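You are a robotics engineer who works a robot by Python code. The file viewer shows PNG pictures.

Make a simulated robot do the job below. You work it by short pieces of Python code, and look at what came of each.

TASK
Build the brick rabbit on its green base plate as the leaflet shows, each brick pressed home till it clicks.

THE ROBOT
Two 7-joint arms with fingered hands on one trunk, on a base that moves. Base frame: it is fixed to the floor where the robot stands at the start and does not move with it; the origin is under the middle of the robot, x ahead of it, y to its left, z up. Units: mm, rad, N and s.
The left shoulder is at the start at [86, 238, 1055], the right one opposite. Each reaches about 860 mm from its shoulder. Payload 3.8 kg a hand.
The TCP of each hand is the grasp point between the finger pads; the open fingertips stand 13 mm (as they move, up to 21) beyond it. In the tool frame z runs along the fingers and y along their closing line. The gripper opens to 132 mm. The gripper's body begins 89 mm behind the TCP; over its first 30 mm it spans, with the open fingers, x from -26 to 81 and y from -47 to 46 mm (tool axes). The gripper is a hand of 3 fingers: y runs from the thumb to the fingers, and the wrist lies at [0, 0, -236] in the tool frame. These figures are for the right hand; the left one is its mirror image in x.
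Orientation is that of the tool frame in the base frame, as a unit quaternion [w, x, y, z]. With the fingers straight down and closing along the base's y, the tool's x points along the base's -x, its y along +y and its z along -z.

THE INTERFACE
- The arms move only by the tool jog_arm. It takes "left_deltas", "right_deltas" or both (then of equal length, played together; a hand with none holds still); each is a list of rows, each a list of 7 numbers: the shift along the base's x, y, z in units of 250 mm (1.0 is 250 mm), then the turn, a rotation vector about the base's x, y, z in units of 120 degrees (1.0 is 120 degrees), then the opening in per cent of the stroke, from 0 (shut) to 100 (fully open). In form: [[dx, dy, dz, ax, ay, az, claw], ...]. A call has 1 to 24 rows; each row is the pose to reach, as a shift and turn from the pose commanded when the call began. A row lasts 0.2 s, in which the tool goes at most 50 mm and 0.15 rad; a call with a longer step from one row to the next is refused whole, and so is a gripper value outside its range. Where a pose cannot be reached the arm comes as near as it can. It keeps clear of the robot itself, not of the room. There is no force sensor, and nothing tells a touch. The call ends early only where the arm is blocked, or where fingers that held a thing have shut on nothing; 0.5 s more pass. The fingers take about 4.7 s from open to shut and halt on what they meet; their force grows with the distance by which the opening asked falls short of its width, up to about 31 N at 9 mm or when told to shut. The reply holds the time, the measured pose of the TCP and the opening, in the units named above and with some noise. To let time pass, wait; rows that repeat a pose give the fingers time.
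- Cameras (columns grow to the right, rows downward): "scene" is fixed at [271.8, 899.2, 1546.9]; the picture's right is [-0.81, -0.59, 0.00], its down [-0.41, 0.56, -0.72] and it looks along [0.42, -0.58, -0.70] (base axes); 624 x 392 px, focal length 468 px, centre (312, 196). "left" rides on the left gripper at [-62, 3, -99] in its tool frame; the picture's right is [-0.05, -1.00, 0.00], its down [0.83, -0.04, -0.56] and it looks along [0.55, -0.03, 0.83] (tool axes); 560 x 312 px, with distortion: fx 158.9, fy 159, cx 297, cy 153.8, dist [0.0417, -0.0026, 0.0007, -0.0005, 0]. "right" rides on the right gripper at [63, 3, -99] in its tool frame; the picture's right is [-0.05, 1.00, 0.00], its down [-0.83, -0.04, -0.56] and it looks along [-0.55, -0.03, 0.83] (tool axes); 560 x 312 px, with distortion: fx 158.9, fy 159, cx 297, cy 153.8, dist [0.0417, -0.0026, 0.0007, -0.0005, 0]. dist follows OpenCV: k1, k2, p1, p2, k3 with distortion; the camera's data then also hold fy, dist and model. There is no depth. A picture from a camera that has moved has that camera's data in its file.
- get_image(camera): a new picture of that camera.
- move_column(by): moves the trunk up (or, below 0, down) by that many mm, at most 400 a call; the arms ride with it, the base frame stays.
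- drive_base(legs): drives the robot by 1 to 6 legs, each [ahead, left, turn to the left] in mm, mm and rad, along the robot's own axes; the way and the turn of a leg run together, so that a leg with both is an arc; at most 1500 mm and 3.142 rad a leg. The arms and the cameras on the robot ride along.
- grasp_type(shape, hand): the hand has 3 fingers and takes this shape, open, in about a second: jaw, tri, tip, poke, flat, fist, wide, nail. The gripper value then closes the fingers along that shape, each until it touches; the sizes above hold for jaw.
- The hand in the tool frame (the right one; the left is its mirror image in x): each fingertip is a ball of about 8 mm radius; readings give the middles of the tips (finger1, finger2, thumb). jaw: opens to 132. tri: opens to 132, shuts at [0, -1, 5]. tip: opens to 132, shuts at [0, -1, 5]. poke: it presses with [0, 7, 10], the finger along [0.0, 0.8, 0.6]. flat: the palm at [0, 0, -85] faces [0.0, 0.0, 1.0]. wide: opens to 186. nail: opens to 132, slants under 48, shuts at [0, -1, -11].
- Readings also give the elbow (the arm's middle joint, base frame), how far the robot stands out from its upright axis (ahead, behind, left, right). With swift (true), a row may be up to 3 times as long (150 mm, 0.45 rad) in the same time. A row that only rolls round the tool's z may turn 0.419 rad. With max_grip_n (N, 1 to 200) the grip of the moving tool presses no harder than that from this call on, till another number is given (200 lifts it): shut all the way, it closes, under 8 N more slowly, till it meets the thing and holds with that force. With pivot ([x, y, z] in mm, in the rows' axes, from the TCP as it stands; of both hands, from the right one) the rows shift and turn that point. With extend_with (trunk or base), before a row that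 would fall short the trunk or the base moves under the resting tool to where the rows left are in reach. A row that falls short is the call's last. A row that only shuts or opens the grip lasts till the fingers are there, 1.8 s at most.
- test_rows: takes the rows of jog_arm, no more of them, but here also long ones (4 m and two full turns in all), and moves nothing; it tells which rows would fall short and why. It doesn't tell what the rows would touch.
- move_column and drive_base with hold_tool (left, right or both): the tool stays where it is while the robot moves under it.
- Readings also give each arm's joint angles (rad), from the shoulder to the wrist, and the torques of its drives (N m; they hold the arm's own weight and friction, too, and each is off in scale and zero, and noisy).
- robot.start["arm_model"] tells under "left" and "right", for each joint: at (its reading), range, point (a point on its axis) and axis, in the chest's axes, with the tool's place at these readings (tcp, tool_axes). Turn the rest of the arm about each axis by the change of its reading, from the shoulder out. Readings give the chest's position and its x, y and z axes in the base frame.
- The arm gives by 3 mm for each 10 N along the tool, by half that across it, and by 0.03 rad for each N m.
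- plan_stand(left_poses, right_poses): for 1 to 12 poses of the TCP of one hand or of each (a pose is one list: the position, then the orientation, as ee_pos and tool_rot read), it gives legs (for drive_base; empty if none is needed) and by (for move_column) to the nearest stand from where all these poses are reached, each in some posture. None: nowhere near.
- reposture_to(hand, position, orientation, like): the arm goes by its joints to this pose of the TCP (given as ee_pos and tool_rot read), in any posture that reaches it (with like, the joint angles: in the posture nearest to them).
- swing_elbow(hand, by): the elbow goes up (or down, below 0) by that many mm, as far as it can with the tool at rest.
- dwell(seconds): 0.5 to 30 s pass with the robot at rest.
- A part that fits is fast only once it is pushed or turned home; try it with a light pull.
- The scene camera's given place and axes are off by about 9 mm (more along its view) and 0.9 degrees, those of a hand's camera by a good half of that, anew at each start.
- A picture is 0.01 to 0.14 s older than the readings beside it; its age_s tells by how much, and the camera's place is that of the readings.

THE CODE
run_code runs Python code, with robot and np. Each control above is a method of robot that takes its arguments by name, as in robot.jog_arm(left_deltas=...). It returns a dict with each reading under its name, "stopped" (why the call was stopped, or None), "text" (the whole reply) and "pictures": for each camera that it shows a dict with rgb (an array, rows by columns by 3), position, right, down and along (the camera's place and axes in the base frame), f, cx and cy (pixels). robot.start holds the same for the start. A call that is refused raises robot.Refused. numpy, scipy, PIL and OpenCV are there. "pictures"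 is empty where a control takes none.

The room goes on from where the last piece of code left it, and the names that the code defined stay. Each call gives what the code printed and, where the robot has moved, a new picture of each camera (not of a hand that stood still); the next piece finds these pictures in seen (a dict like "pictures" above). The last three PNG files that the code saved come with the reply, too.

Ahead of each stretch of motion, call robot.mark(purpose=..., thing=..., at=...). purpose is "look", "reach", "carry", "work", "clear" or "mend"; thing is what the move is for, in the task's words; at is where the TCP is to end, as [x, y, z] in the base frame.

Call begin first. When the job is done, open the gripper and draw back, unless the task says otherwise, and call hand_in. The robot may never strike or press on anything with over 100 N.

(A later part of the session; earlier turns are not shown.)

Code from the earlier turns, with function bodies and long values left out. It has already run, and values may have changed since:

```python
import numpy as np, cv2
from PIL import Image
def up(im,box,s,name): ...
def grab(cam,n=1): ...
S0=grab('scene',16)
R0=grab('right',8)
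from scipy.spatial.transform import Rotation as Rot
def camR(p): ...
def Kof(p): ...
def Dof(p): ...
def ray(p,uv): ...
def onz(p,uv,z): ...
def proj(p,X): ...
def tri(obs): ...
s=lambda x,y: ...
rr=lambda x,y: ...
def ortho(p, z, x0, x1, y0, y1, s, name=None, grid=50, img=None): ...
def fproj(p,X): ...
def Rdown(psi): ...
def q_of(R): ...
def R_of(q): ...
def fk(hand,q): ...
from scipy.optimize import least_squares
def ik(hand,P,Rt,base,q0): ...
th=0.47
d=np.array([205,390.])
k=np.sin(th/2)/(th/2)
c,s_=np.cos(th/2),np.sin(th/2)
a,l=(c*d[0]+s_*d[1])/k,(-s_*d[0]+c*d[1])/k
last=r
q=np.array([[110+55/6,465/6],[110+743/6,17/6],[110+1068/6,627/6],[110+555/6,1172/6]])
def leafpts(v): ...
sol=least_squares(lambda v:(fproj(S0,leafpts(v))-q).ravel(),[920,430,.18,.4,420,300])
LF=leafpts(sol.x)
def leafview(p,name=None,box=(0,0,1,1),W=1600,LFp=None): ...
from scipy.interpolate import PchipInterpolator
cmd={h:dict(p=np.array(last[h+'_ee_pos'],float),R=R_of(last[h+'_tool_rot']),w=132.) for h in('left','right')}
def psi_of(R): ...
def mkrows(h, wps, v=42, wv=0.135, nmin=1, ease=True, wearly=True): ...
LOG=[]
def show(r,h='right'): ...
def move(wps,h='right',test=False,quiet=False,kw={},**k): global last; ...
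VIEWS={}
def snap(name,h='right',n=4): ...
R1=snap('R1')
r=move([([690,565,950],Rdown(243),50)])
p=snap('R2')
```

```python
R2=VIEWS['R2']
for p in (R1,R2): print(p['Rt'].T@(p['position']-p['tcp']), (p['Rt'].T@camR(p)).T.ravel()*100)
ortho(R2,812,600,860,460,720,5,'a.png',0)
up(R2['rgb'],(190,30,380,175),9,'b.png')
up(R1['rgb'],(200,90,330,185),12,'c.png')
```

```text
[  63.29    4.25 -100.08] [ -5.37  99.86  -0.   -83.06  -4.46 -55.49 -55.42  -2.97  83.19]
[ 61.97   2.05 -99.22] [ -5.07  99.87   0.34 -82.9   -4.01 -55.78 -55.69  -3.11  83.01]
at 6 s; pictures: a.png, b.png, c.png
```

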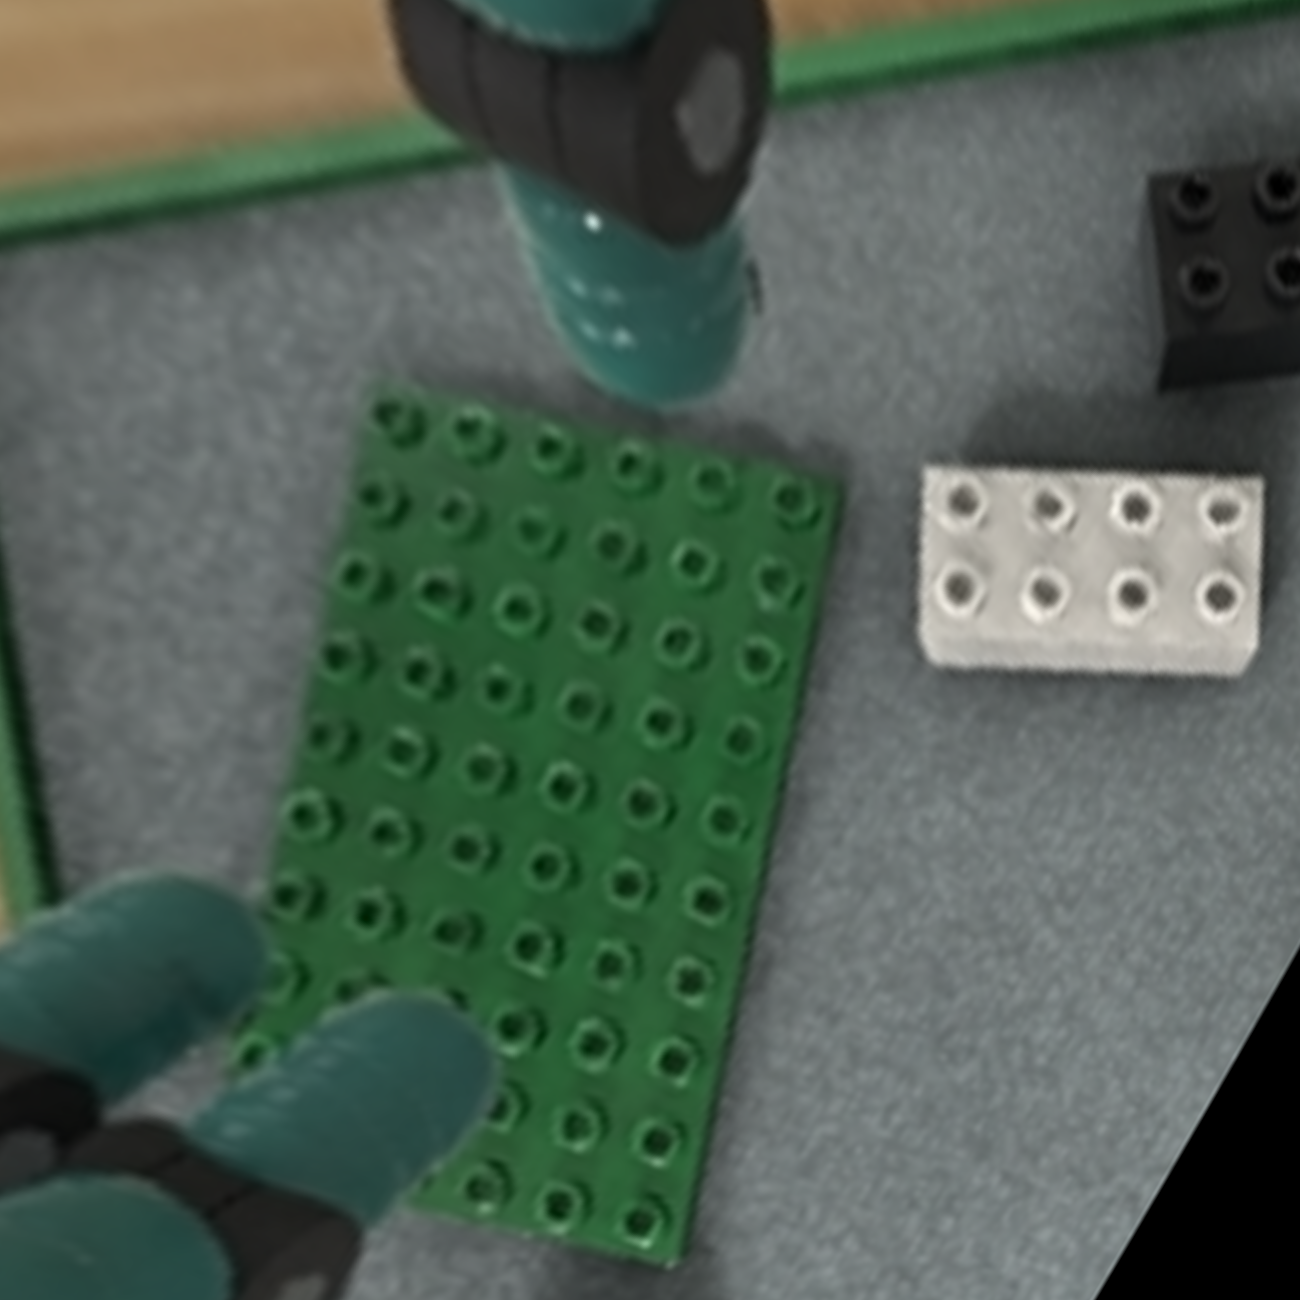

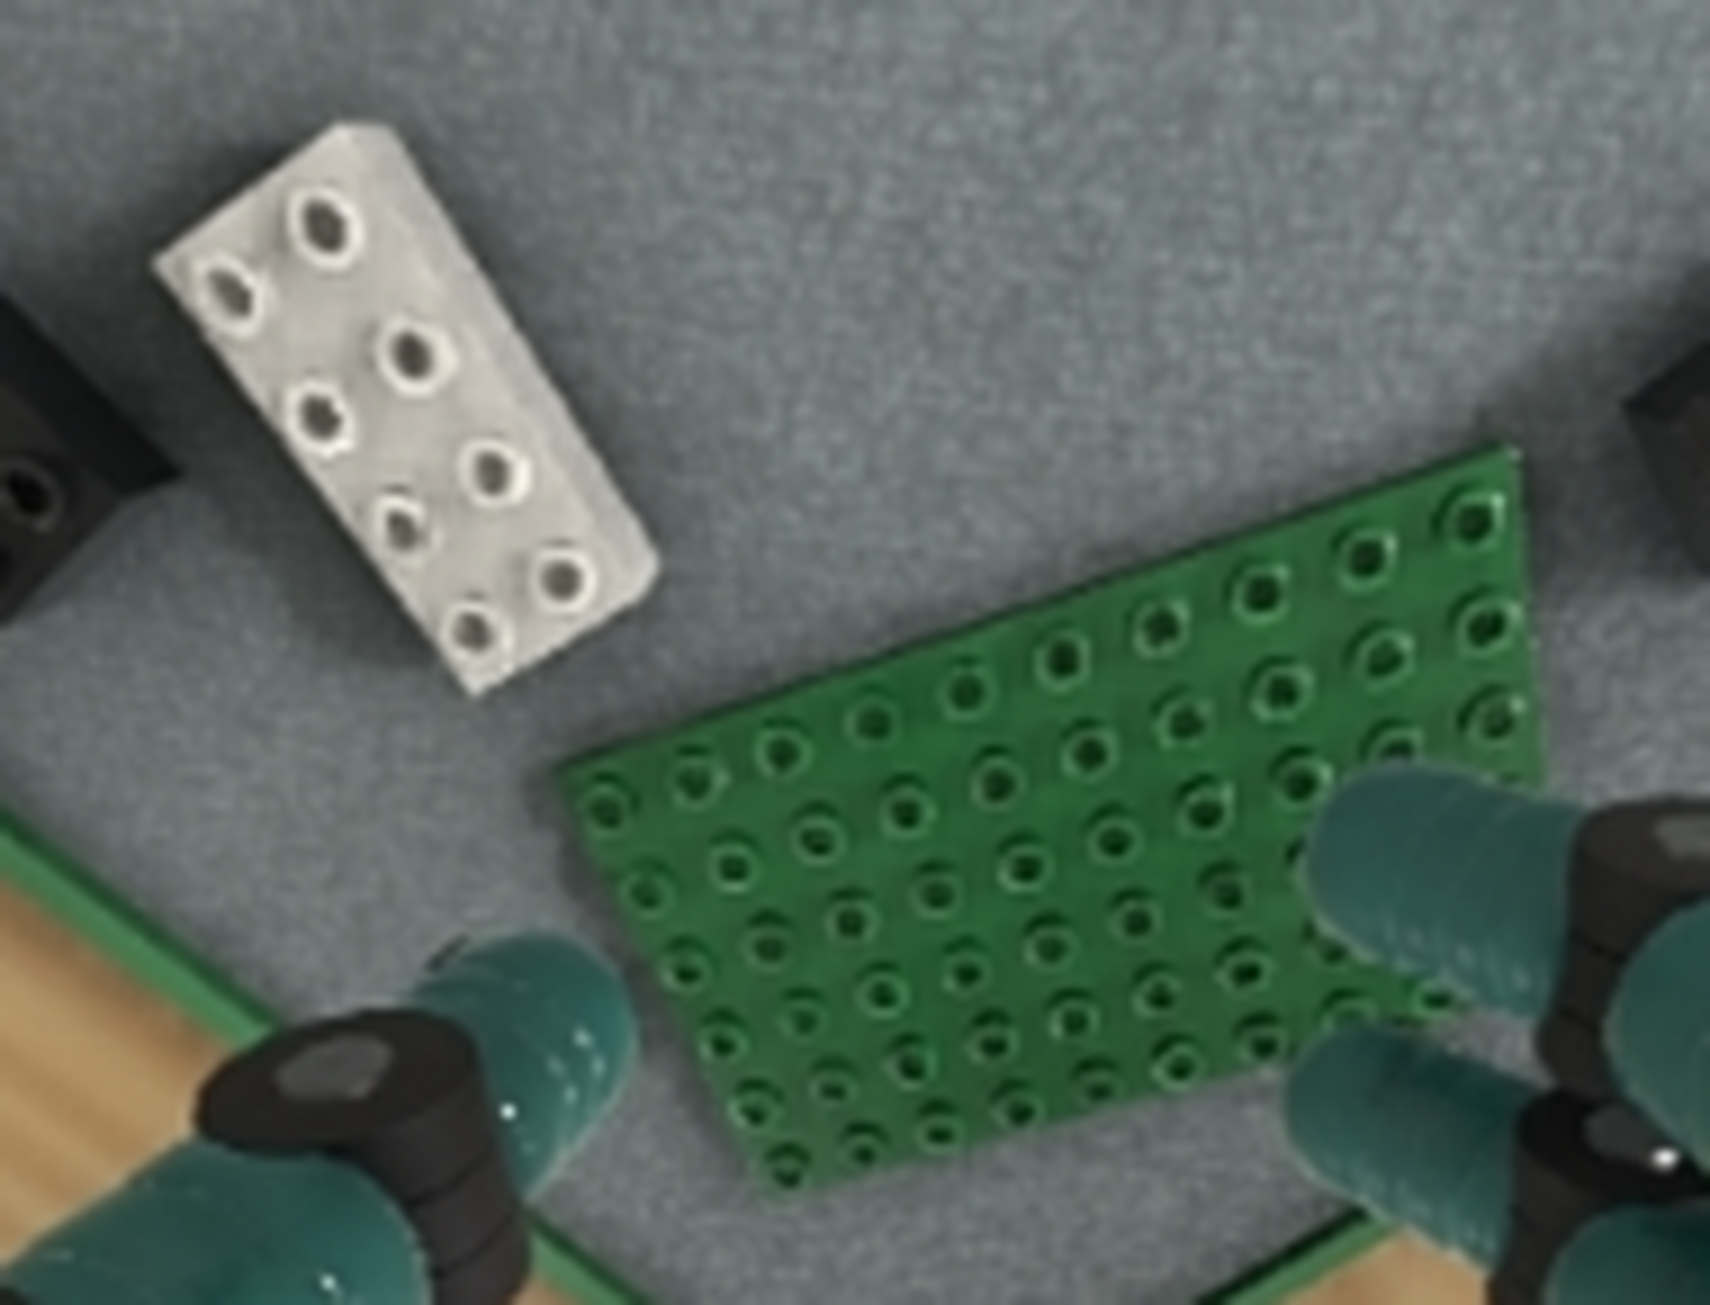

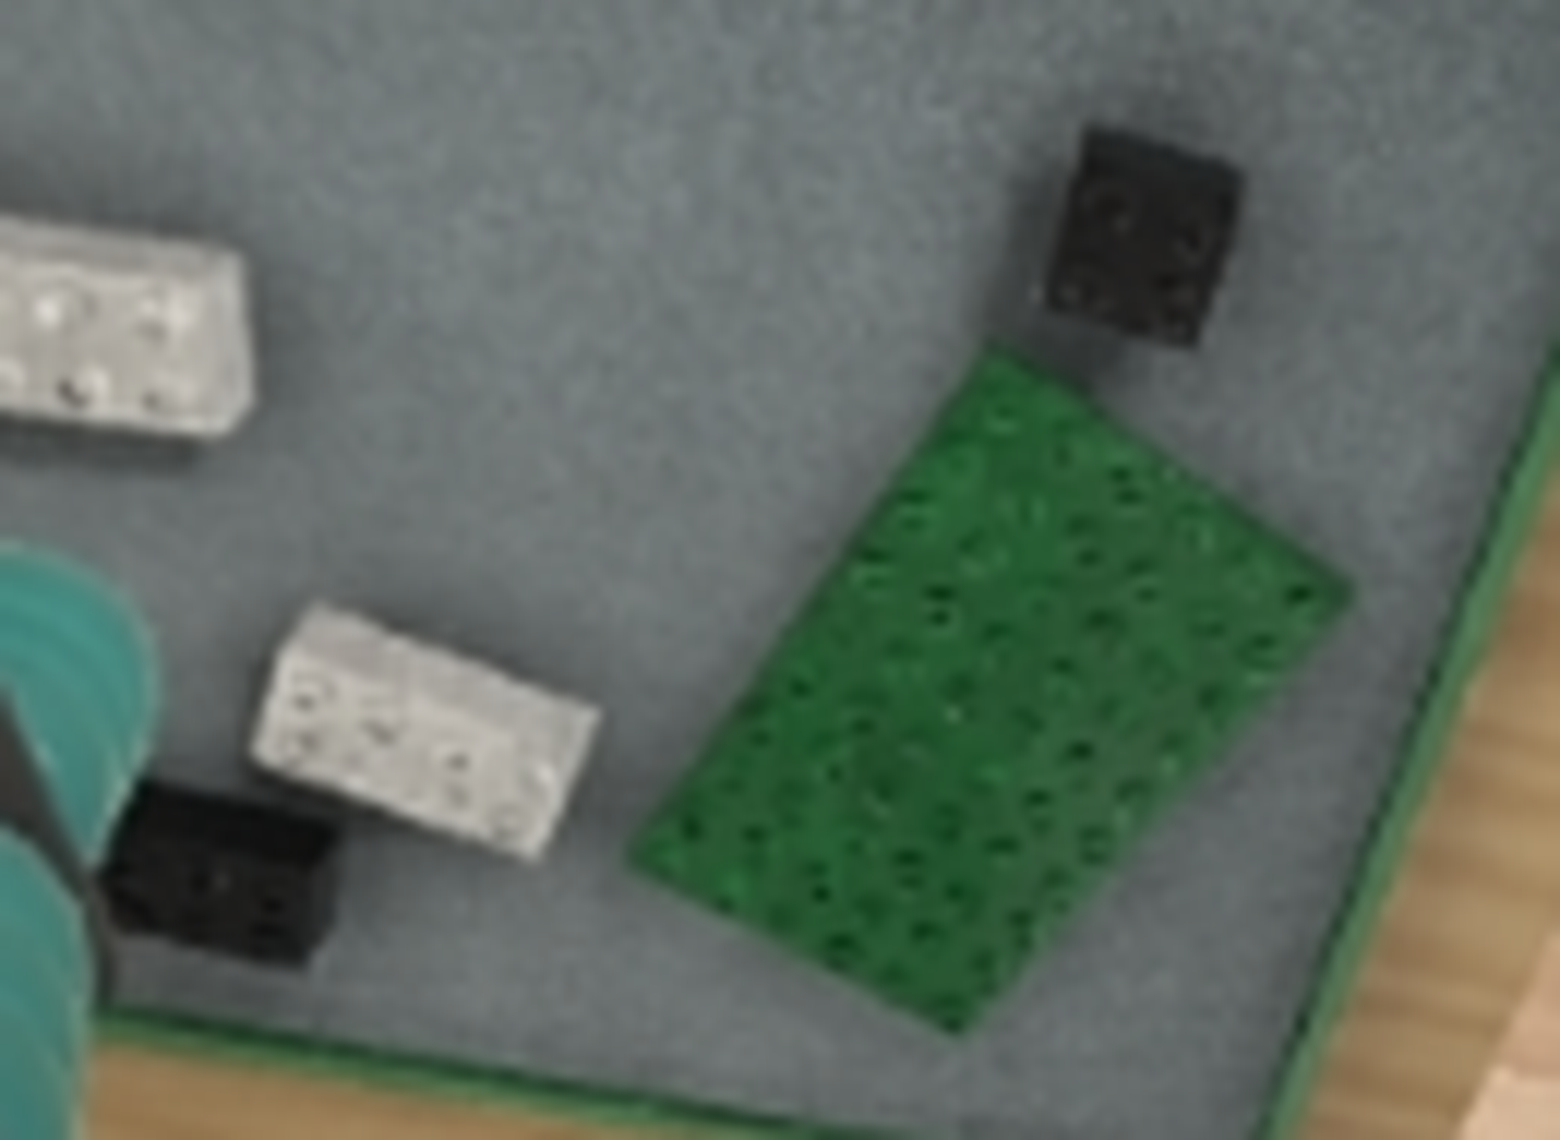

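```python
def Rz(deg): return Rot.from_euler('z',deg,degrees=True).as_matrix()
def grid(n,m,pitch=16.): return np.array([[(i-(n-1)/2)*pitch,(j-(m-1)/2)*pitch,0] for i in range(n) for j in range(m)])
RES=0.25
_g=np.arange(-20,21)*RES; _r=np.hypot(*np.meshgrid(_g,_g))
_in=(_r<2.7).astype(np.float32); _ring=((_r>3.3)&(_r<4.6)).astype(np.float32)
TPL=cv2.GaussianBlur(_ring/_ring.sum()-_in/_in.sum(),(0,0),1.0); TPL-=TPL.mean()
def patch(p,o,R,hx,hy,res=RES,img=None):
    gx=np.arange(-round(hx/res),round(hx/res)+1)*res; gy=np.arange(-round(hy/res),round(hy/res)+1)*res
    A,B=np.meshgrid(gx,gy); P=o+A[...,None]*R[:,0]+B[...,None]*R[:,1]
    uv=fproj(p,P).astype(np.float32).reshape(len(gy),len(gx),2)
    return cv2.remap(np.asarray(p['rgb'] if img is None else img,np.float32),uv[...,0],uv[...,1],cv2.INTER_CUBIC)
def colok(c,col):
    r,g,b=c[...,0],c[...,1],c[...,2]
    if col=='green': return (g>1.25*b)&(g>1.25*r)
    if col=='white': return (r>0.9*g)&(r<1.3*g)&(r>50)
    if col=='black': return (r>0.8*g-2)&(g<130)&(r<1.4*g+6)
    if col=='pink': return r>1.15*g
def findstuds(p,o,R,G,col,search=3.,thr=0.06):
    out=[]; H,W=p['rgb'].shape[:2]
    for k,g in enumerate(G):
        c=o+R@g; uv=fproj(p,c)[0]
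        if not(5<uv[0]<W-6 and 5<uv[1]<H-6): continue
        pa=patch(p,c,R,5+search,5+search); gr=np.log(np.maximum(pa.mean(2),0)+10).astype(np.float32)
        m=cv2.matchTemplate(gr,TPL.astype(np.float32),cv2.TM_CCORR); j,i=np.unravel_index(m.argmax(),m.shape); n=m.shape[0]
        if i in(0,n-1) or j in(0,n-1) or m[j,i]<thr: continue
        if colok(pa[j:j+41,i:i+41],col)[_r<4.4].mean()<0.93: continue
        di=(m[j,i-1]-m[j,i+1])/(2*(m[j,i-1]-2*m[j,i]+m[j,i+1])); dj=(m[j-1,i]-m[j+1,i])/(2*(m[j-1,i]-2*m[j,i]+m[j+1,i]))
        X=c+R[:,0]*(i+di-n//2)*RES+R[:,1]*(j+dj-n//2)*RES
        out.append((k,fproj(p,X)[0],m[j,i]))
    return out
def fit4(p,v,G,col,fixz=False,search=(5,2.5),pr=True,thr=0.06):
    v=np.array(v,float)
    for s_ in search:
        st=findstuds(p,v[:3],Rz(v[3]),G,col,s_,thr)
        if len(st)<2: print('too few',len(st)); return v,st
        ks=[a[0] for a in st]; U=np.array([a[1] for a in st]); z0=v[2]
        f=lambda x:np.r_[(fproj(p,x[:3]+G[ks]@Rz(x[3]).T)-U).ravel(),(x[2]-z0)*(100 if fixz else 0)]
        so=least_squares(f,v,loss='soft_l1',f_scale=0.4); v=so.x
    if pr: print(col,len(st),'pose',v,'rms px %.2f'%np.sqrt(np.mean(so.fun[:-1]**2)))
    return v,st
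GP=grid(10,6); G24=grid(4,2)
vp,stp=fit4(R2,[704,632,814,-11.7],GP,'green')
va,sta=fit4(R2,[743,502,831,88.5],G24,'white')
def fit6(p,v,G,st):
    ks=[a[0] for a in st]; U=np.array([a[1] for a in st])
    f=lambda x:(fproj(p,x[:3]+G[ks]@(Rot.from_rotvec(np.radians([x[4],x[5],0])).as_matrix()@Rz(x[3])).T)-U).ravel()
    so=least_squares(f,np.r_[v,0,0],loss='soft_l1',f_scale=0.4); return so.x,np.sqrt(np.mean(so.fun**2))
print(fit6(R2,vp,GP,stp))
vb,stb=fit4(R2,[808,443,831,97],grid(6,2),'black')
```

```text
green 39 pose [698.6  630.12 818.65 -11.82] rms px 0.10
white 8 pose [742.58 502.7  831.36  88.12] rms px 0.13
(array([698.61, 630.14, 818.64, -11.83,   0.16,  -0.03]), np.float64(0.09897823022420683))
black 12 pose [805.01 442.93 830.71  96.52] rms px 0.07
at 6 s; pictures: none, as the robot has not moved
```

```python
robot.mark(purpose='reach',thing='white 2x4 brick (foot)',at=[742,503,826])
r=move([([742,502.7,862],Rdown(268.1),50)])
p=snap('R3'); up(p['rgb'],(0,0,560,312),3,'a.png')
print(p['Rt'].T@(p['position']-p['tcp']), (p['Rt'].T@camR(p)).T.ravel()*100)
vp3,stp3=fit4(p,vp,GP,'green'); va3,sta3=fit4(p,va,G24,'white'); vb3,stb3=fit4(p,vb,grid(6,2),'black')
```

```text
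t7.1 stop=None pos [743.2 501.9 865. ] -cmd [ 1.2 -0.8  3. ] psi 267.9 rerr [ 0.41  0.07 -0.21] w 49.4
   tips [[12.0, 33.4, 6.7], [-12.1, 32.9, 5.7], [0.4, -34.5, 4.0]] q [1.93, 1.075, -1.244, 1.721, 1.653, -1.585, -1.546] tq [15.08, 4.1, 6.02, 0.34, 0.04, 0.08, 0.15] chest [239.1, 414.4, 1059.9]
[ 61.28   3.57 -97.63] [ -4.86  99.89   0.32 -83.12  -3.87 -55.46 -55.38  -2.95  83.21]
green 32 pose [699.03 629.02 817.93 -11.75] rms px 0.08
white 4 pose [743.54 501.58 830.62  88.15] rms px 0.04
black 10 pose [805.66 441.97 830.92  96.47] rms px 0.12
at 7 s; pictures: scene, right, a.png
```

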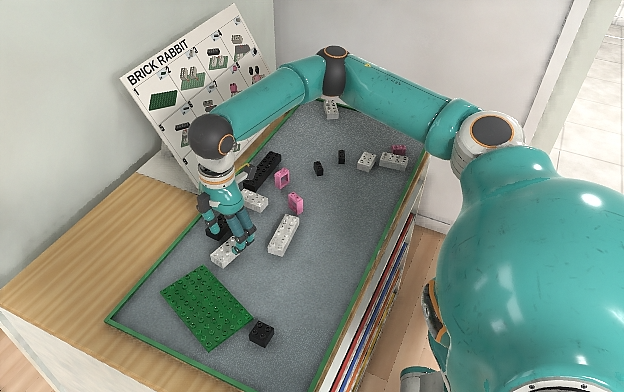

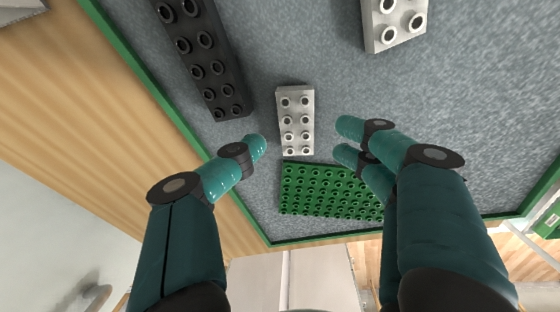

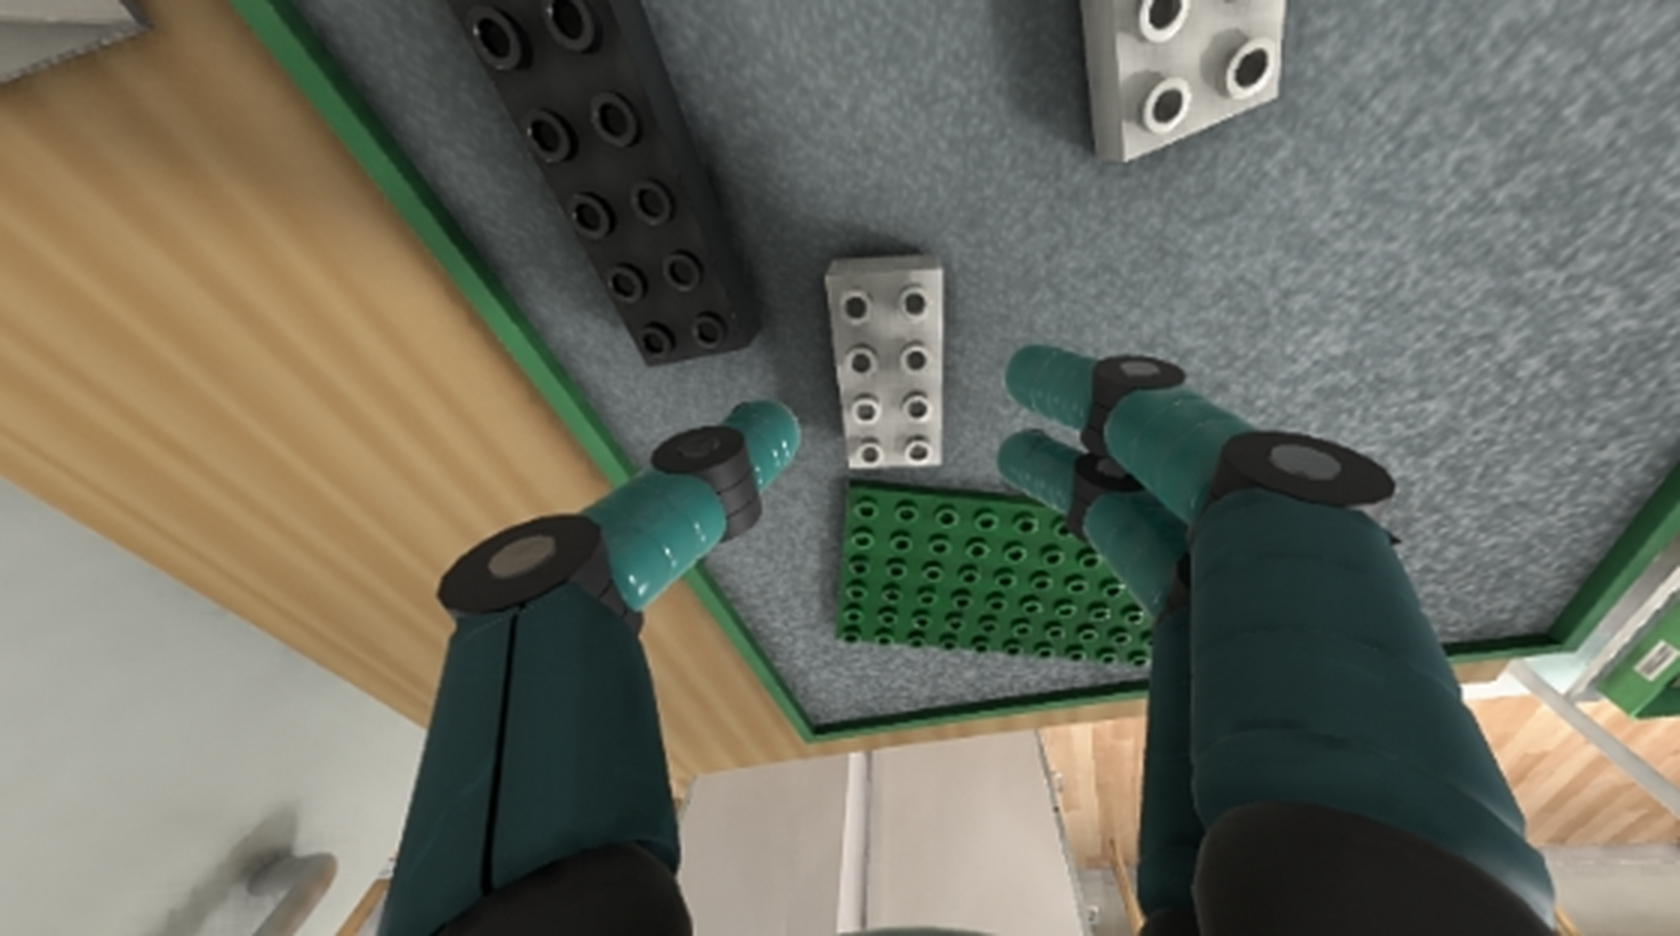

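```python
# nominal camera in tool frame
Ms=[p['Rt'].T@camR(p) for p in VIEWS.values()]+[R_of(robot.start['right_tool_rot']).T@camR(R0)]
RCT=Rot.from_matrix(np.array(Ms)).mean().as_matrix(); TCT=np.array([62.6,3.2,-99.2]); print(RCT.T)
def toolcam(p,t=None,R=None):
    q=dict(p); R=RCT if R is None else R; q['position']=TCT if t is None else t; q['right'],q['down'],q['along']=R.T; return q
def toolpose(p):
    R=Rot.from_matrix(camR(p)).as_matrix()@RCT.T; return p['position']-R@TCT,R
for n,p in VIEWS.items():
    t,R=toolpose(p); print(n,t,t-p['cmd']['p'],np.degrees(Rot.from_matrix(R@p['cmd']['R'].T).as_rotvec()))
def ballpts(p,c,r=8):
    d=np.array(c,float)-p['position']; D=np.linalg.norm(d); d/=D; a=np.cross(d,[0,1,0.1]);a/=np.linalg.norm(a);b=np.cross(d,a); t=np.linspace(0,2*np.pi,60)
    return c-d*r*r/D+r*np.sqrt(1-r*r/D/D)*(np.outer(np.cos(t),a)+np.outer(np.sin(t),b))
def overlay(p,curves,box,s,name,gamma=1.):
    x0,y0,x1,y1=box; im=255*(np.clip(p['rgb'][y0:y1,x0:x1],0,255)/255.)**gamma
    o=np.clip(cv2.resize(im.astype(np.float32),None,fx=s,fy=s,interpolation=cv2.INTER_CUBIC),0,255).astype(np.uint8).copy()
    for c,col in curves:
        uv=(fproj(p,c)+0.5-[x0,y0])*s-0.5; cv2.polylines(o,[np.round(uv*16).astype(np.int32)],False,col,1,cv2.LINE_AA,4)
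    if name: Image.fromarray(o).save(name)
    return o
q=toolcam(R0); overlay(q,[(ballpts(q,np.array(c)),(255,0,0)) for c in [[12,74.3,5],[-12,74.3,5],[0,-75.2,4]]],(160,95,440,185),6,'a.png')
q=toolcam(VIEWS['R3']); overlay(q,[(ballpts(q,np.array(c)),(255,0,0)) for c in q['tips']],(210,95,400,185),9,'b.png');
```

```text
[[-0.05  1.    0.  ]
 [-0.83 -0.04 -0.56]
 [-0.56 -0.03  0.83]]
R1 [ 515.62  586.6  1080.67] [-1.28  0.6   0.17] [ 0.06  0.14 -0.13]
R2 [690.37 565.82 948.61] [ 0.37  0.82 -1.39] [ 0.17  0.1  -0.18]
R3 [742.79 503.03 863.3 ] [0.79 0.33 1.3 ] [ 0.27  0.02 -0.04]
at 7 s; pictures: a.png, b.png
```

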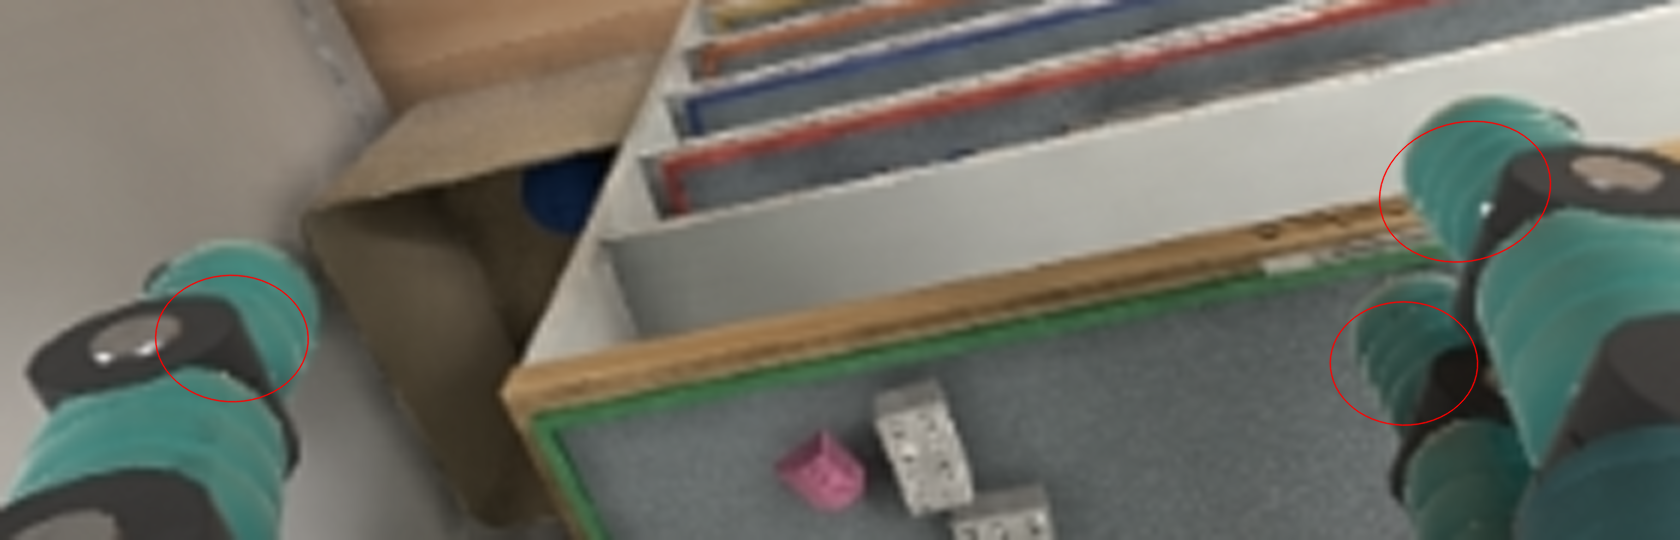

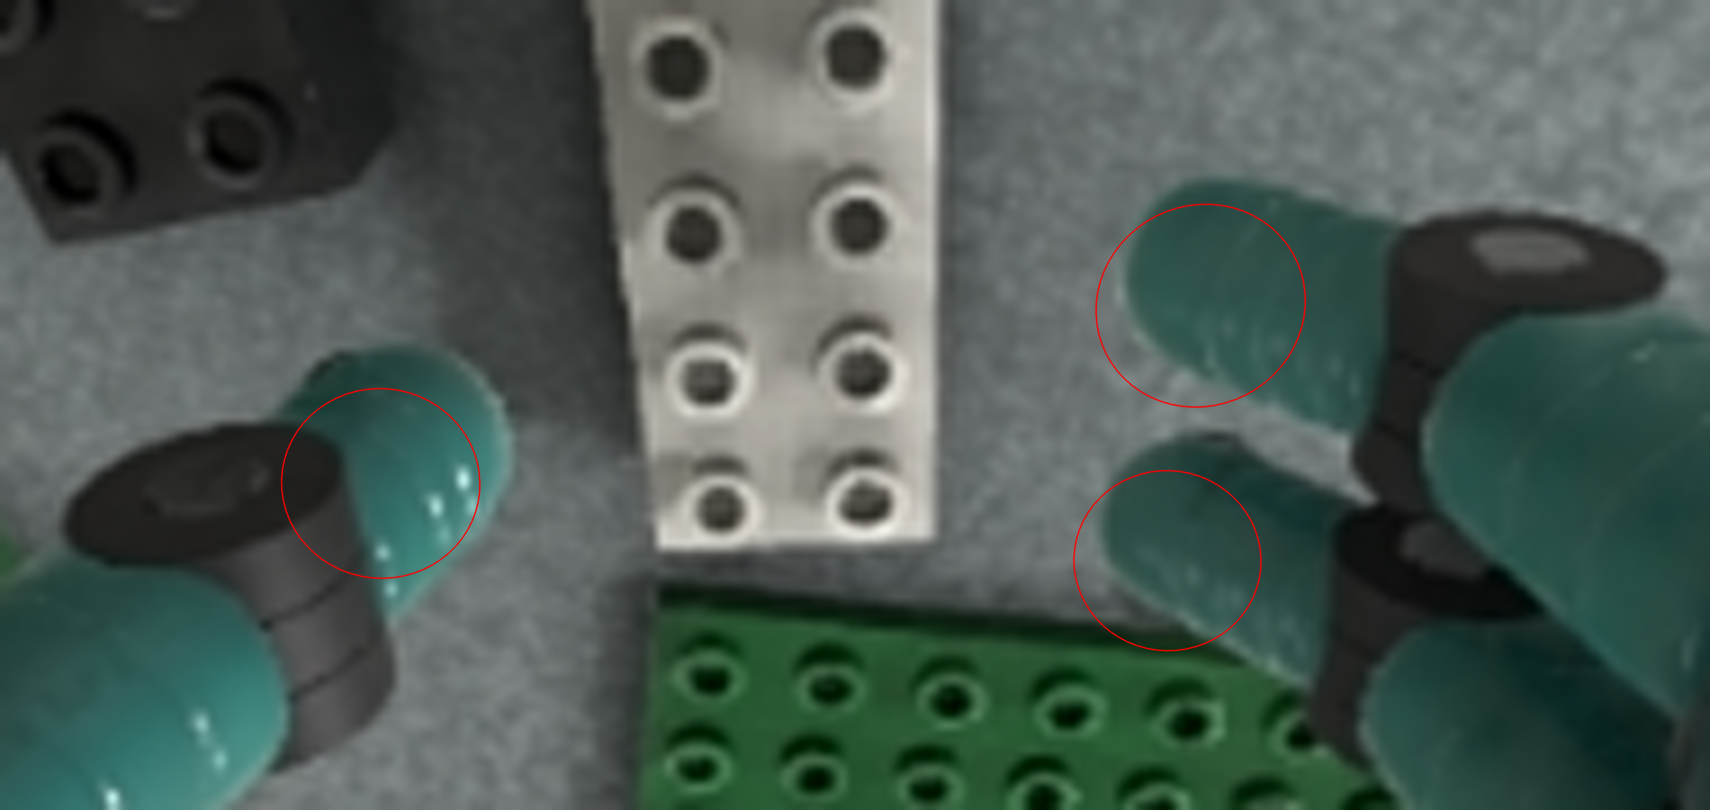

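```python
from scipy.ndimage import map_coordinates, gaussian_filter1d
def samp(im,uv): return np.stack([map_coordinates(im[...,k],[uv[...,1],uv[...,0]],order=1,mode='nearest') for k in range(3)],-1)
def arc(p,c,r,a0,a1,w=3):
    out=[]
    for a in np.radians(np.arange(a0,a1,6)):
        d=np.array([np.cos(a),-np.sin(a)]); t=np.arange(r-w,r+w,0.1); pr=samp(p['rgb'],np.array(c)+t[:,None]*d)
        g=np.linalg.norm(gaussian_filter1d(pr,5,axis=0,order=1,mode='nearest'),axis=1); out.append(c+t[g.argmax()]*d)
    return np.array(out)
R3=VIEWS['R3']
obs=[(arc(R3,np.array([210+410/9-.5,95+447/9-.5]),11.3,-25,110),[0,-34.0,4.3],1),
(arc(R3,np.array([210+1222/9-.5,95+275/9-.5]),10.7,85,235),[12,33.1,5],0),
(arc(R3,np.array([210+1190/9-.5,95+520/9-.5]),9.6,100,230),[-12,33.1,5],0)]
for P_ in (R0,R1):
  obs+=[(arc(P_,np.array([160+240/6-.5,95+312/6-.5]),12.5,0,115),[0,-75.2,4],1),
  (arc(P_,np.array([160+1485/6-.5,95+172/6-.5]),13,75,200),[12,74.3,5],0),
  (arc(P_,np.array([160+1422/6-.5,95+335/6-.5]),10.7,85,200),[-12,74.3,5],0)]
def f(x):
    q=toolcam(R3,TCT+x[:3]); o=[]
    for U,c,k in obs:
        d=ray(q,U); v=np.array(c)-q['position']; o.append(np.linalg.norm(np.cross(d,v),axis=1)-x[3+k])
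    return np.concatenate(o)
so=least_squares(f,[0,0,0,8,8.5],loss='soft_l1',f_scale=0.3); print(so.x,np.sqrt(np.mean(so.fun**2))); print(so.fun)
print(fit6(R3,vp3,GP,stp3))
```

```text
[-3.13 -2.14 -1.07  7.71  8.27] 0.3772786314136138
[ 0.22  0.35  0.34  0.26  0.19  0.2   0.13 -0.    0.17  0.27  0.22  0.24  0.49  0.43  0.44  0.67 -0.69 -0.39 -0.26  0.03  0.15  0.19  0.16 -0.67 -0.56 -0.46
 -0.29 -0.06 -0.04  0.03  0.02  0.07  0.03  0.06 -0.07 -0.06 -0.21 -0.    0.05  0.03  0.09  0.14 -0.02 -0.03 -0.12  0.01 -0.13 -0.13  0.26  0.21  0.38  0.15
  0.3   0.28  0.33  0.29  0.4   0.58  0.45  0.31  0.16  0.1   0.35  0.36  0.14  0.24  0.26 -0.11 -0.48 -0.77 -0.41 -0.35 -0.18 -0.25 -0.08  0.04  0.17  0.01
  0.2   0.53  0.54  0.6  -0.49 -0.48 -0.2  -0.18 -0.1   0.02  0.18 -0.04 -0.55 -0.46 -0.39 -0.34 -0.18 -0.31 -0.13 -0.18 -0.13 -0.09 -0.15 -0.15 -0.1  -0.05
 -0.    0.06  0.07 -0.    0.03  0.15  0.03  0.91  0.88  0.81  0.71  0.73  0.88  1.16 -0.72 -0.7  -0.77 -0.71 -0.59 -0.6  -0.61 -0.46 -0.57 -0.64 -0.61 -0.41
 -0.1  -0.2  -0.15 -0.04 -1.   -0.84 -0.81 -0.69 -0.79 -0.83  0.38  0.32  0.53 -0.49 -0.48 -0.2  -0.18 -0.1   0.02  0.11 -0.11 -0.49 -0.46 -0.39 -0.34 -0.24
 -0.31 -0.13 -0.12 -0.06 -0.09 -0.01 -0.01 -0.03  0.01  0.06  0.12  0.07 -0.    0.03  0.15  0.15  0.23  0.34  0.34  0.4   0.5   0.35  0.39  0.19  0.27  0.18
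  0.23  0.34  0.31  0.16  0.02  0.05 -0.02 -0.13 -0.13 -0.03]
(array([699.02, 629.01, 817.9 , -11.7 ,  -0.19,   0.12]), np.float64(0.07651158097968377))
at 7 s; pictures: none, as the robot has not moved
```

```python
DT=np.array([-3.1,-2.1,-1.1]); DR=np.zeros(3)
def cal(p):
    t,R=toolpose(p); q=dict(p); q['position']=t+R@(TCT+DT); q['right'],q['down'],q['along']=(R@Rot.from_rotvec(DR).as_matrix()@RCT).T; q['T']=t;q['RT']=R; return q
def brickcurves(o,R,n,m,h=19.2,sh=4.5,col=(255,0,0),studs=True,G=None):
    a,b=n*8-.1,m*8-.1; C=np.array([[a,b],[a,-b],[-a,-b],[-a,b],[a,b]]); out=[]
    def seg(P,Q): return o+np.linspace(P,Q,12)@R.T
    for i in range(4):
        for z in(-sh,-sh-h): out.append((seg([*C[i],z],[*C[i+1],z]),col))
        out.append((seg([*C[i],-sh],[*C[i],-sh-h]),col))
    t=np.linspace(0,2*np.pi,24)
    if studs:
        for g in (grid(n,m) if G is None else G): out.append((o+(g+4.7*np.c_[np.cos(t),np.sin(t),0*t])@R.T,col))
    return out
def colok(c,col):
    r,g,b=c[...,0],c[...,1],c[...,2]
    if col=='green': return (g>1.25*b-2)&(g>1.25*r-2)
    if col=='white': return (r>0.87*g-2)&(r<1.3*g+3)
    if col=='black': return (r>0.8*g-3)&(g<170)&(r<1.4*g+6)
    if col=='pink': return r>1.15*g
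c3=cal(R3); c2=cal(R2)
for c in(c2,c3):
    vp,_=fit4(c,[701.5,632,819.3,-11.8],GP,'green'); va,_=fit4(c,[745.8,504.5,832,88.1],G24,'white'); vb,_=fit4(c,[808,445,832,96.5],grid(6,2),'black')
cv=brickcurves(va[:3],Rz(va[3]),4,2)+brickcurves(vb[:3],Rz(vb[3]),6,2)+brickcurves(vp[:3],Rz(vp[3]),10,6,6.4)
overlay(c3,cv,(180,40,390,230),7,'a.png',0.7);
```

```text
green 39 pose [701.9  631.9  819.74 -11.83] rms px 0.10
white 8 pose [745.87 504.49 832.44  88.12] rms px 0.13
black 12 pose [808.3  444.71 831.78  96.52] rms px 0.07
green 33 pose [701.23 632.06 819.04 -11.76] rms px 0.08
white 8 pose [745.72 504.33 832.24  88.19] rms px 0.06
black 10 pose [807.86 444.98 832.04  96.47] rms px 0.12
at 7 s; pictures: a.png
```

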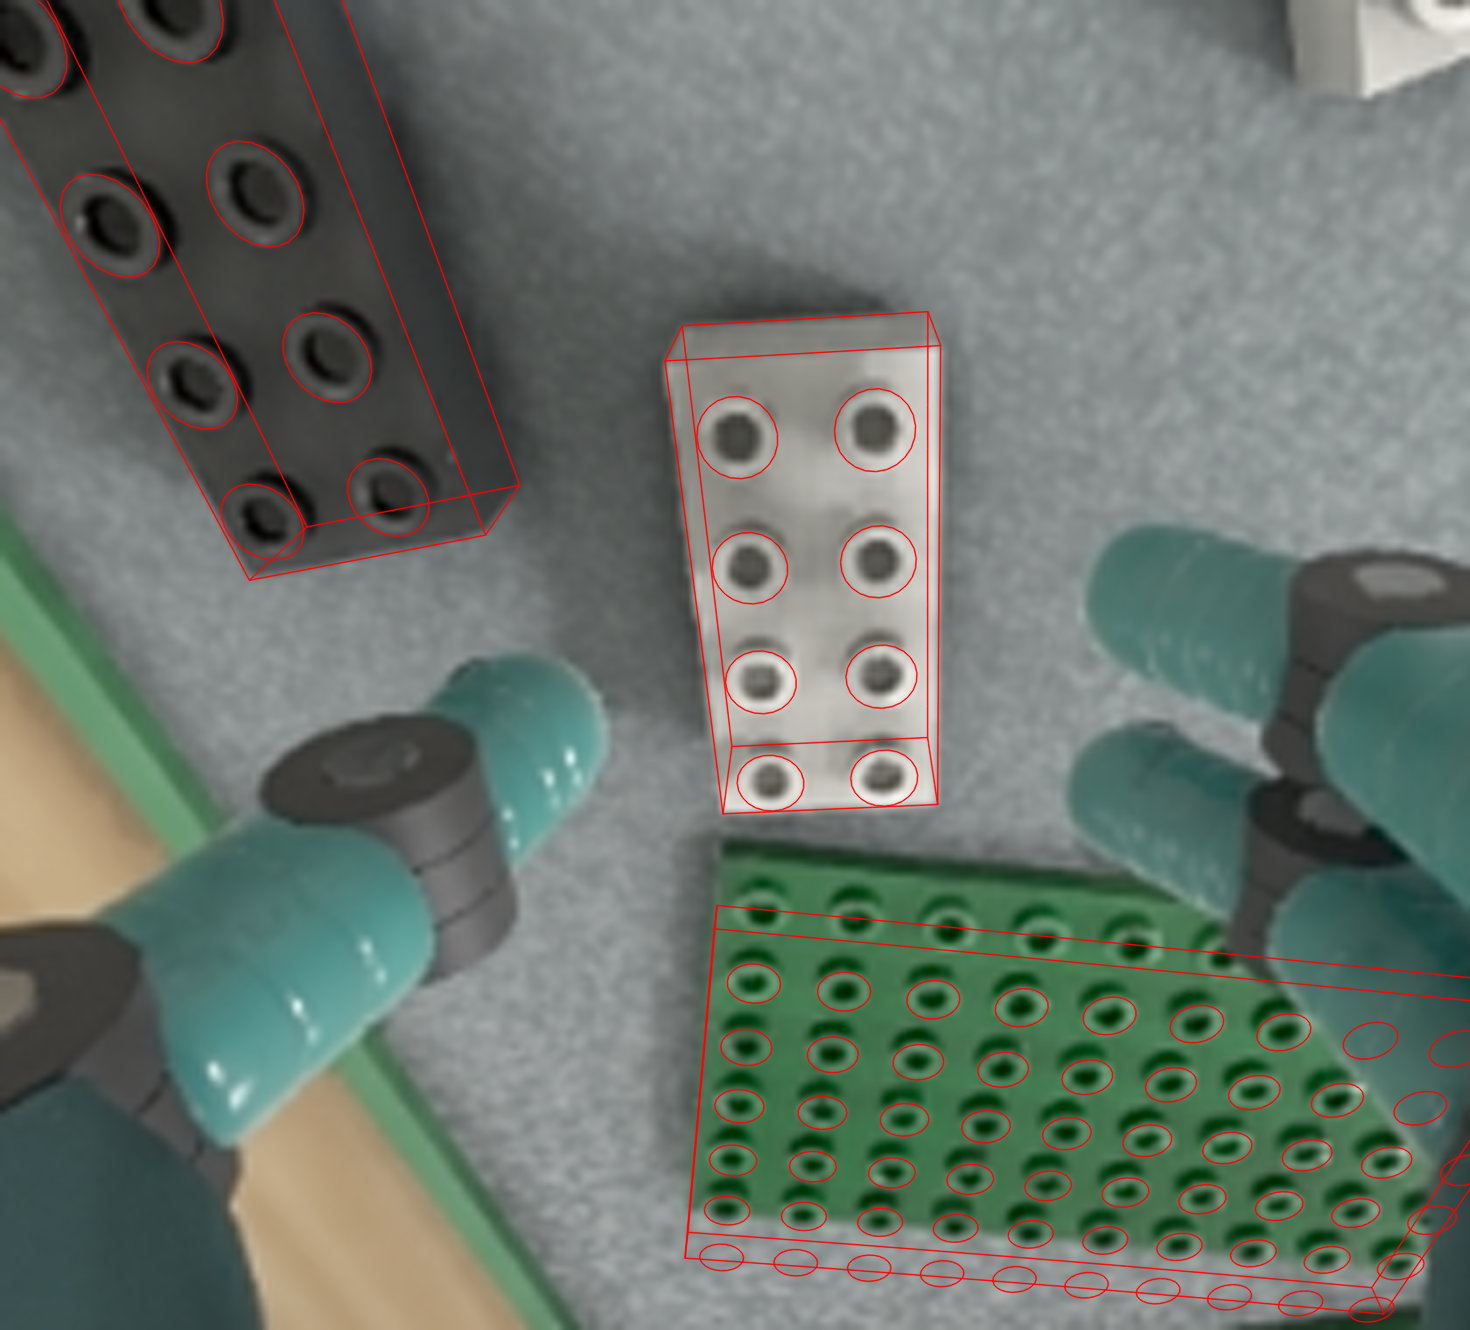

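```python
for c in(c2,c3): vp,_=fit4(c,[698.2,616.3,819.3,-11.8],GP,'green')
overlay(c2,brickcurves(vp[:3],Rz(vp[3]),10,6,6.4),(230,60,390,180),7,'b.png',0.7)
def look(name,pr=True):
    c=cal(snap(name)); 
    if pr: print(name,'T',c['T'],'-cmd',c['T']-c['cmd']['p'],'psi %.2f'%psi_of(c['RT']),'rerr',np.degrees(Rot.from_matrix(c['RT']@c['cmd']['R'].T).as_rotvec()))
    return c
r=move([([745,504.2,827.5],Rdown(268.15),50)],v=20)
c=look('R4'); va,_=fit4(c,va,G24,'white'); vp,_=fit4(c,vp,GP,'green')
print(c['RT'].T@(va[:3]-c['T']))
overlay(c,brickcurves(va[:3],Rz(va[3]),4,2),(180,40,410,230),6,'a.png',0.7);
```

```text
green 49 pose [698.61 616.24 819.71 -11.82] rms px 0.10
green 38 pose [697.95 616.43 819.02 -11.77] rms px 0.08
t8.2 stop=None pos [746.8 503.2 829. ] -cmd [ 1.8 -1.   1.5] psi 267.7 rerr [ 0.41  0.07 -0.42] w 49.4
   tips [[12.0, 33.4, 6.7], [-12.1, 32.9, 5.7], [0.4, -34.5, 4.0]] q [1.871, 1.052, -1.264, 1.709, 1.597, -1.534, -1.55] tq [15.14, 4.94, 6.31, 0.99, 0.16, 0.11, 0.12] chest [239.2, 414.5, 1059.9]
R4 T [747.25 505.03 828.41] -cmd [2.25 0.83 0.91] psi 267.74 rerr [ 0.29  0.06 -0.41]
white 8 pose [747.1  504.3  833.01  88.15] rms px 0.05
green 35 pose [699.58 616.35 820.24 -12.02] rms px 0.08
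[ 0.71  0.14 -4.6 ]
at 8 s; pictures: scene, right, b.png, a.png
```

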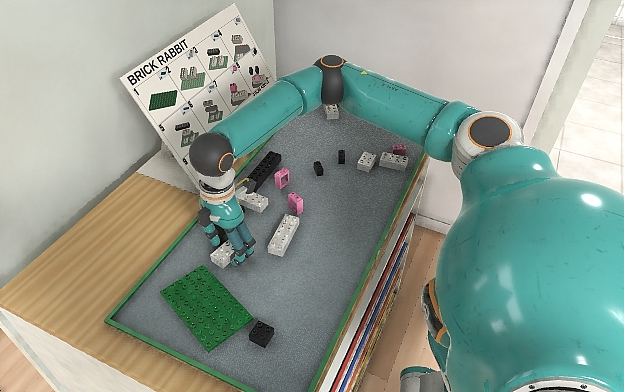

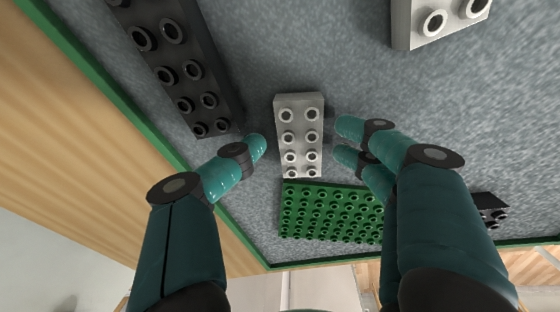

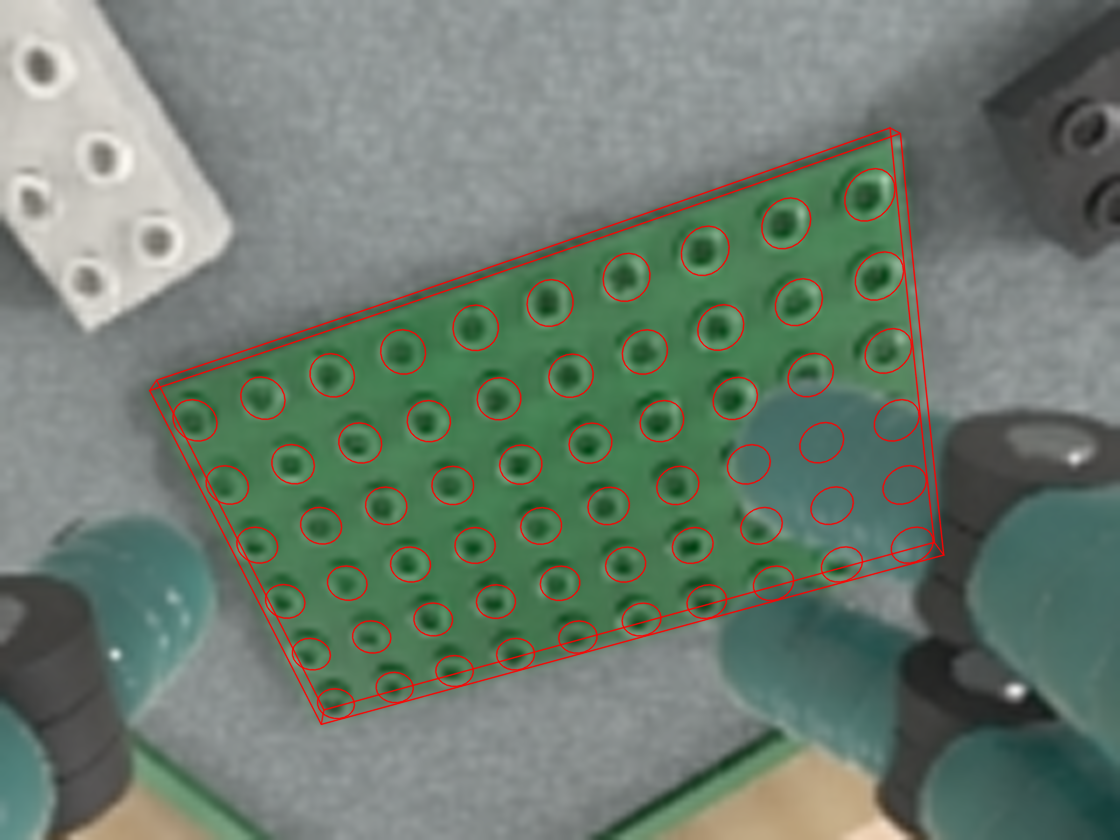

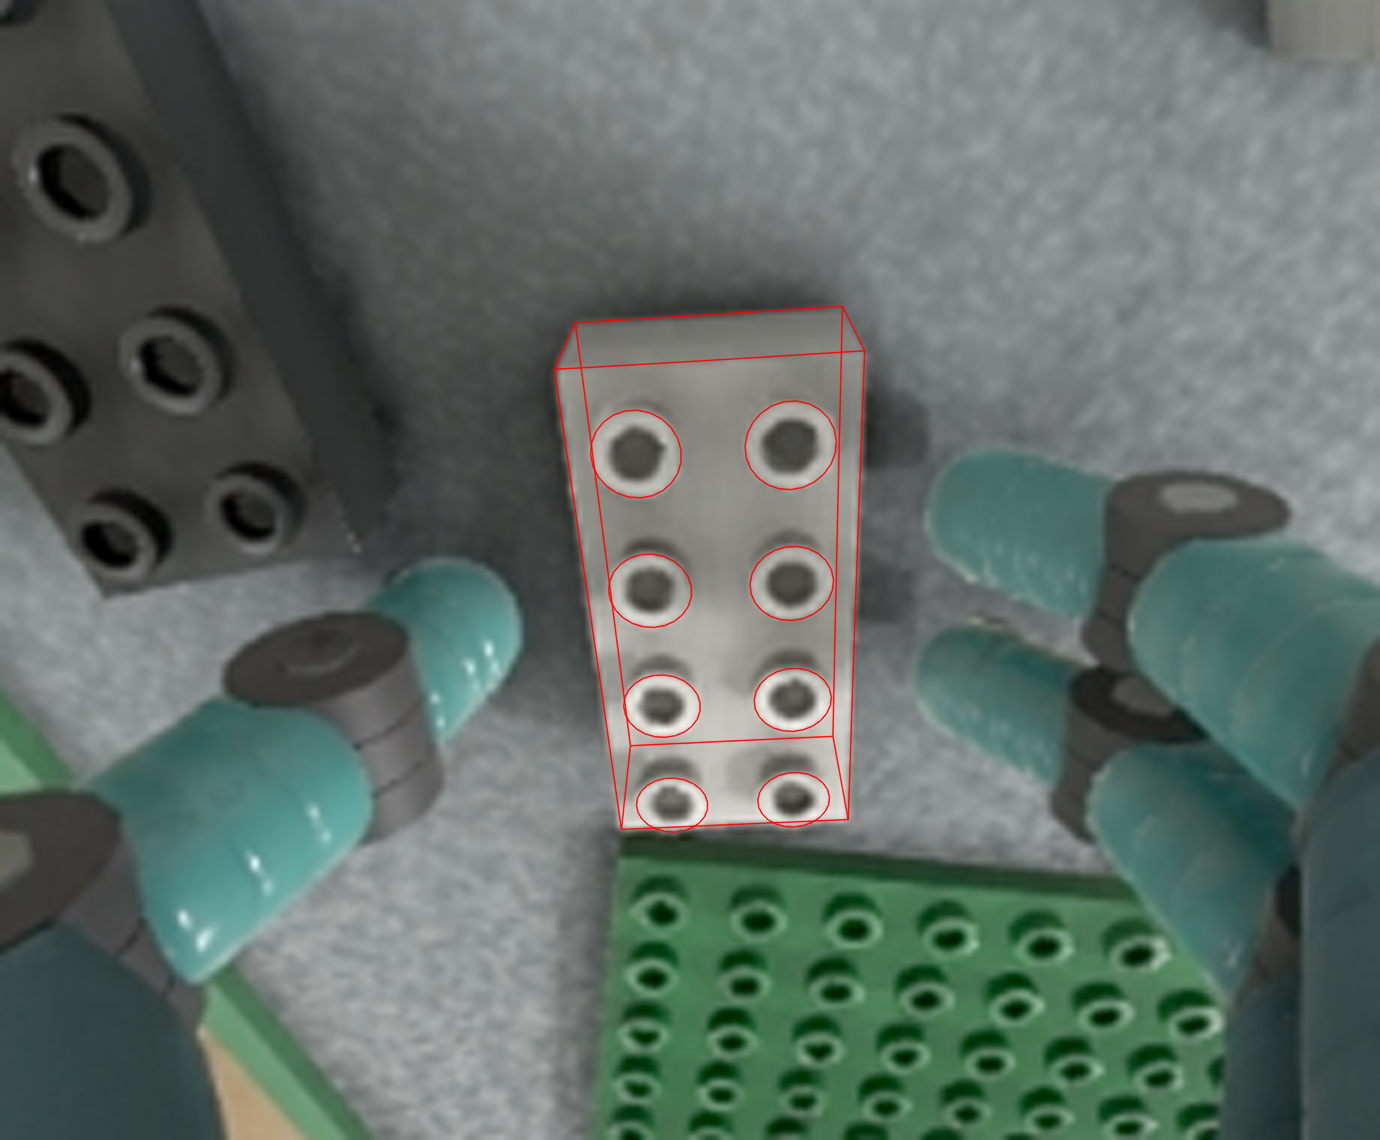

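```python
r=move([(None,None,0)])
c=look('R5'); va,st=fit4(c,va,G24,'white'); vp,_=fit4(c,vp,GP,'green'); print(fit6(c,va,G24,st))
print(c['RT'].T@(va[:3]-c['T']))
overlay(c,brickcurves(va[:3],Rz(va[3]),4,2),(180,40,410,230),5,'a.png',0.7);
```

```text
t9.9 stop=None pos [746.9 503.2 828.8] -cmd [ 1.9 -1.   1.3] psi 267.7 rerr [ 0.4  -0.09 -0.42] w 26.9
   tips [[11.3, 19.5, 4.5], [-11.9, 19.9, 5.3], [0.0, -22.4, 3.3]] q [1.871, 1.052, -1.264, 1.709, 1.597, -1.534, -1.548] tq [14.52, 4.57, 6.44, 0.63, 0.17, 0.09, 0.05] chest [239.2, 414.5, 1059.9]
R5 T [747.31 504.94 828.33] -cmd [2.31 0.74 0.83] psi 267.73 rerr [ 0.3   0.04 -0.42]
white 8 pose [748.13 504.   834.04  87.9 ] rms px 0.11
green 31 pose [699.56 616.29 820.15 -12.  ] rms px 0.08
(array([748.12, 504.01, 834.02,  87.81,  -0.03,  -1.23]), np.float64(0.06328943115757496))
[ 0.88 -0.85 -5.72]
at 10 s; pictures: scene, right, a.png
```

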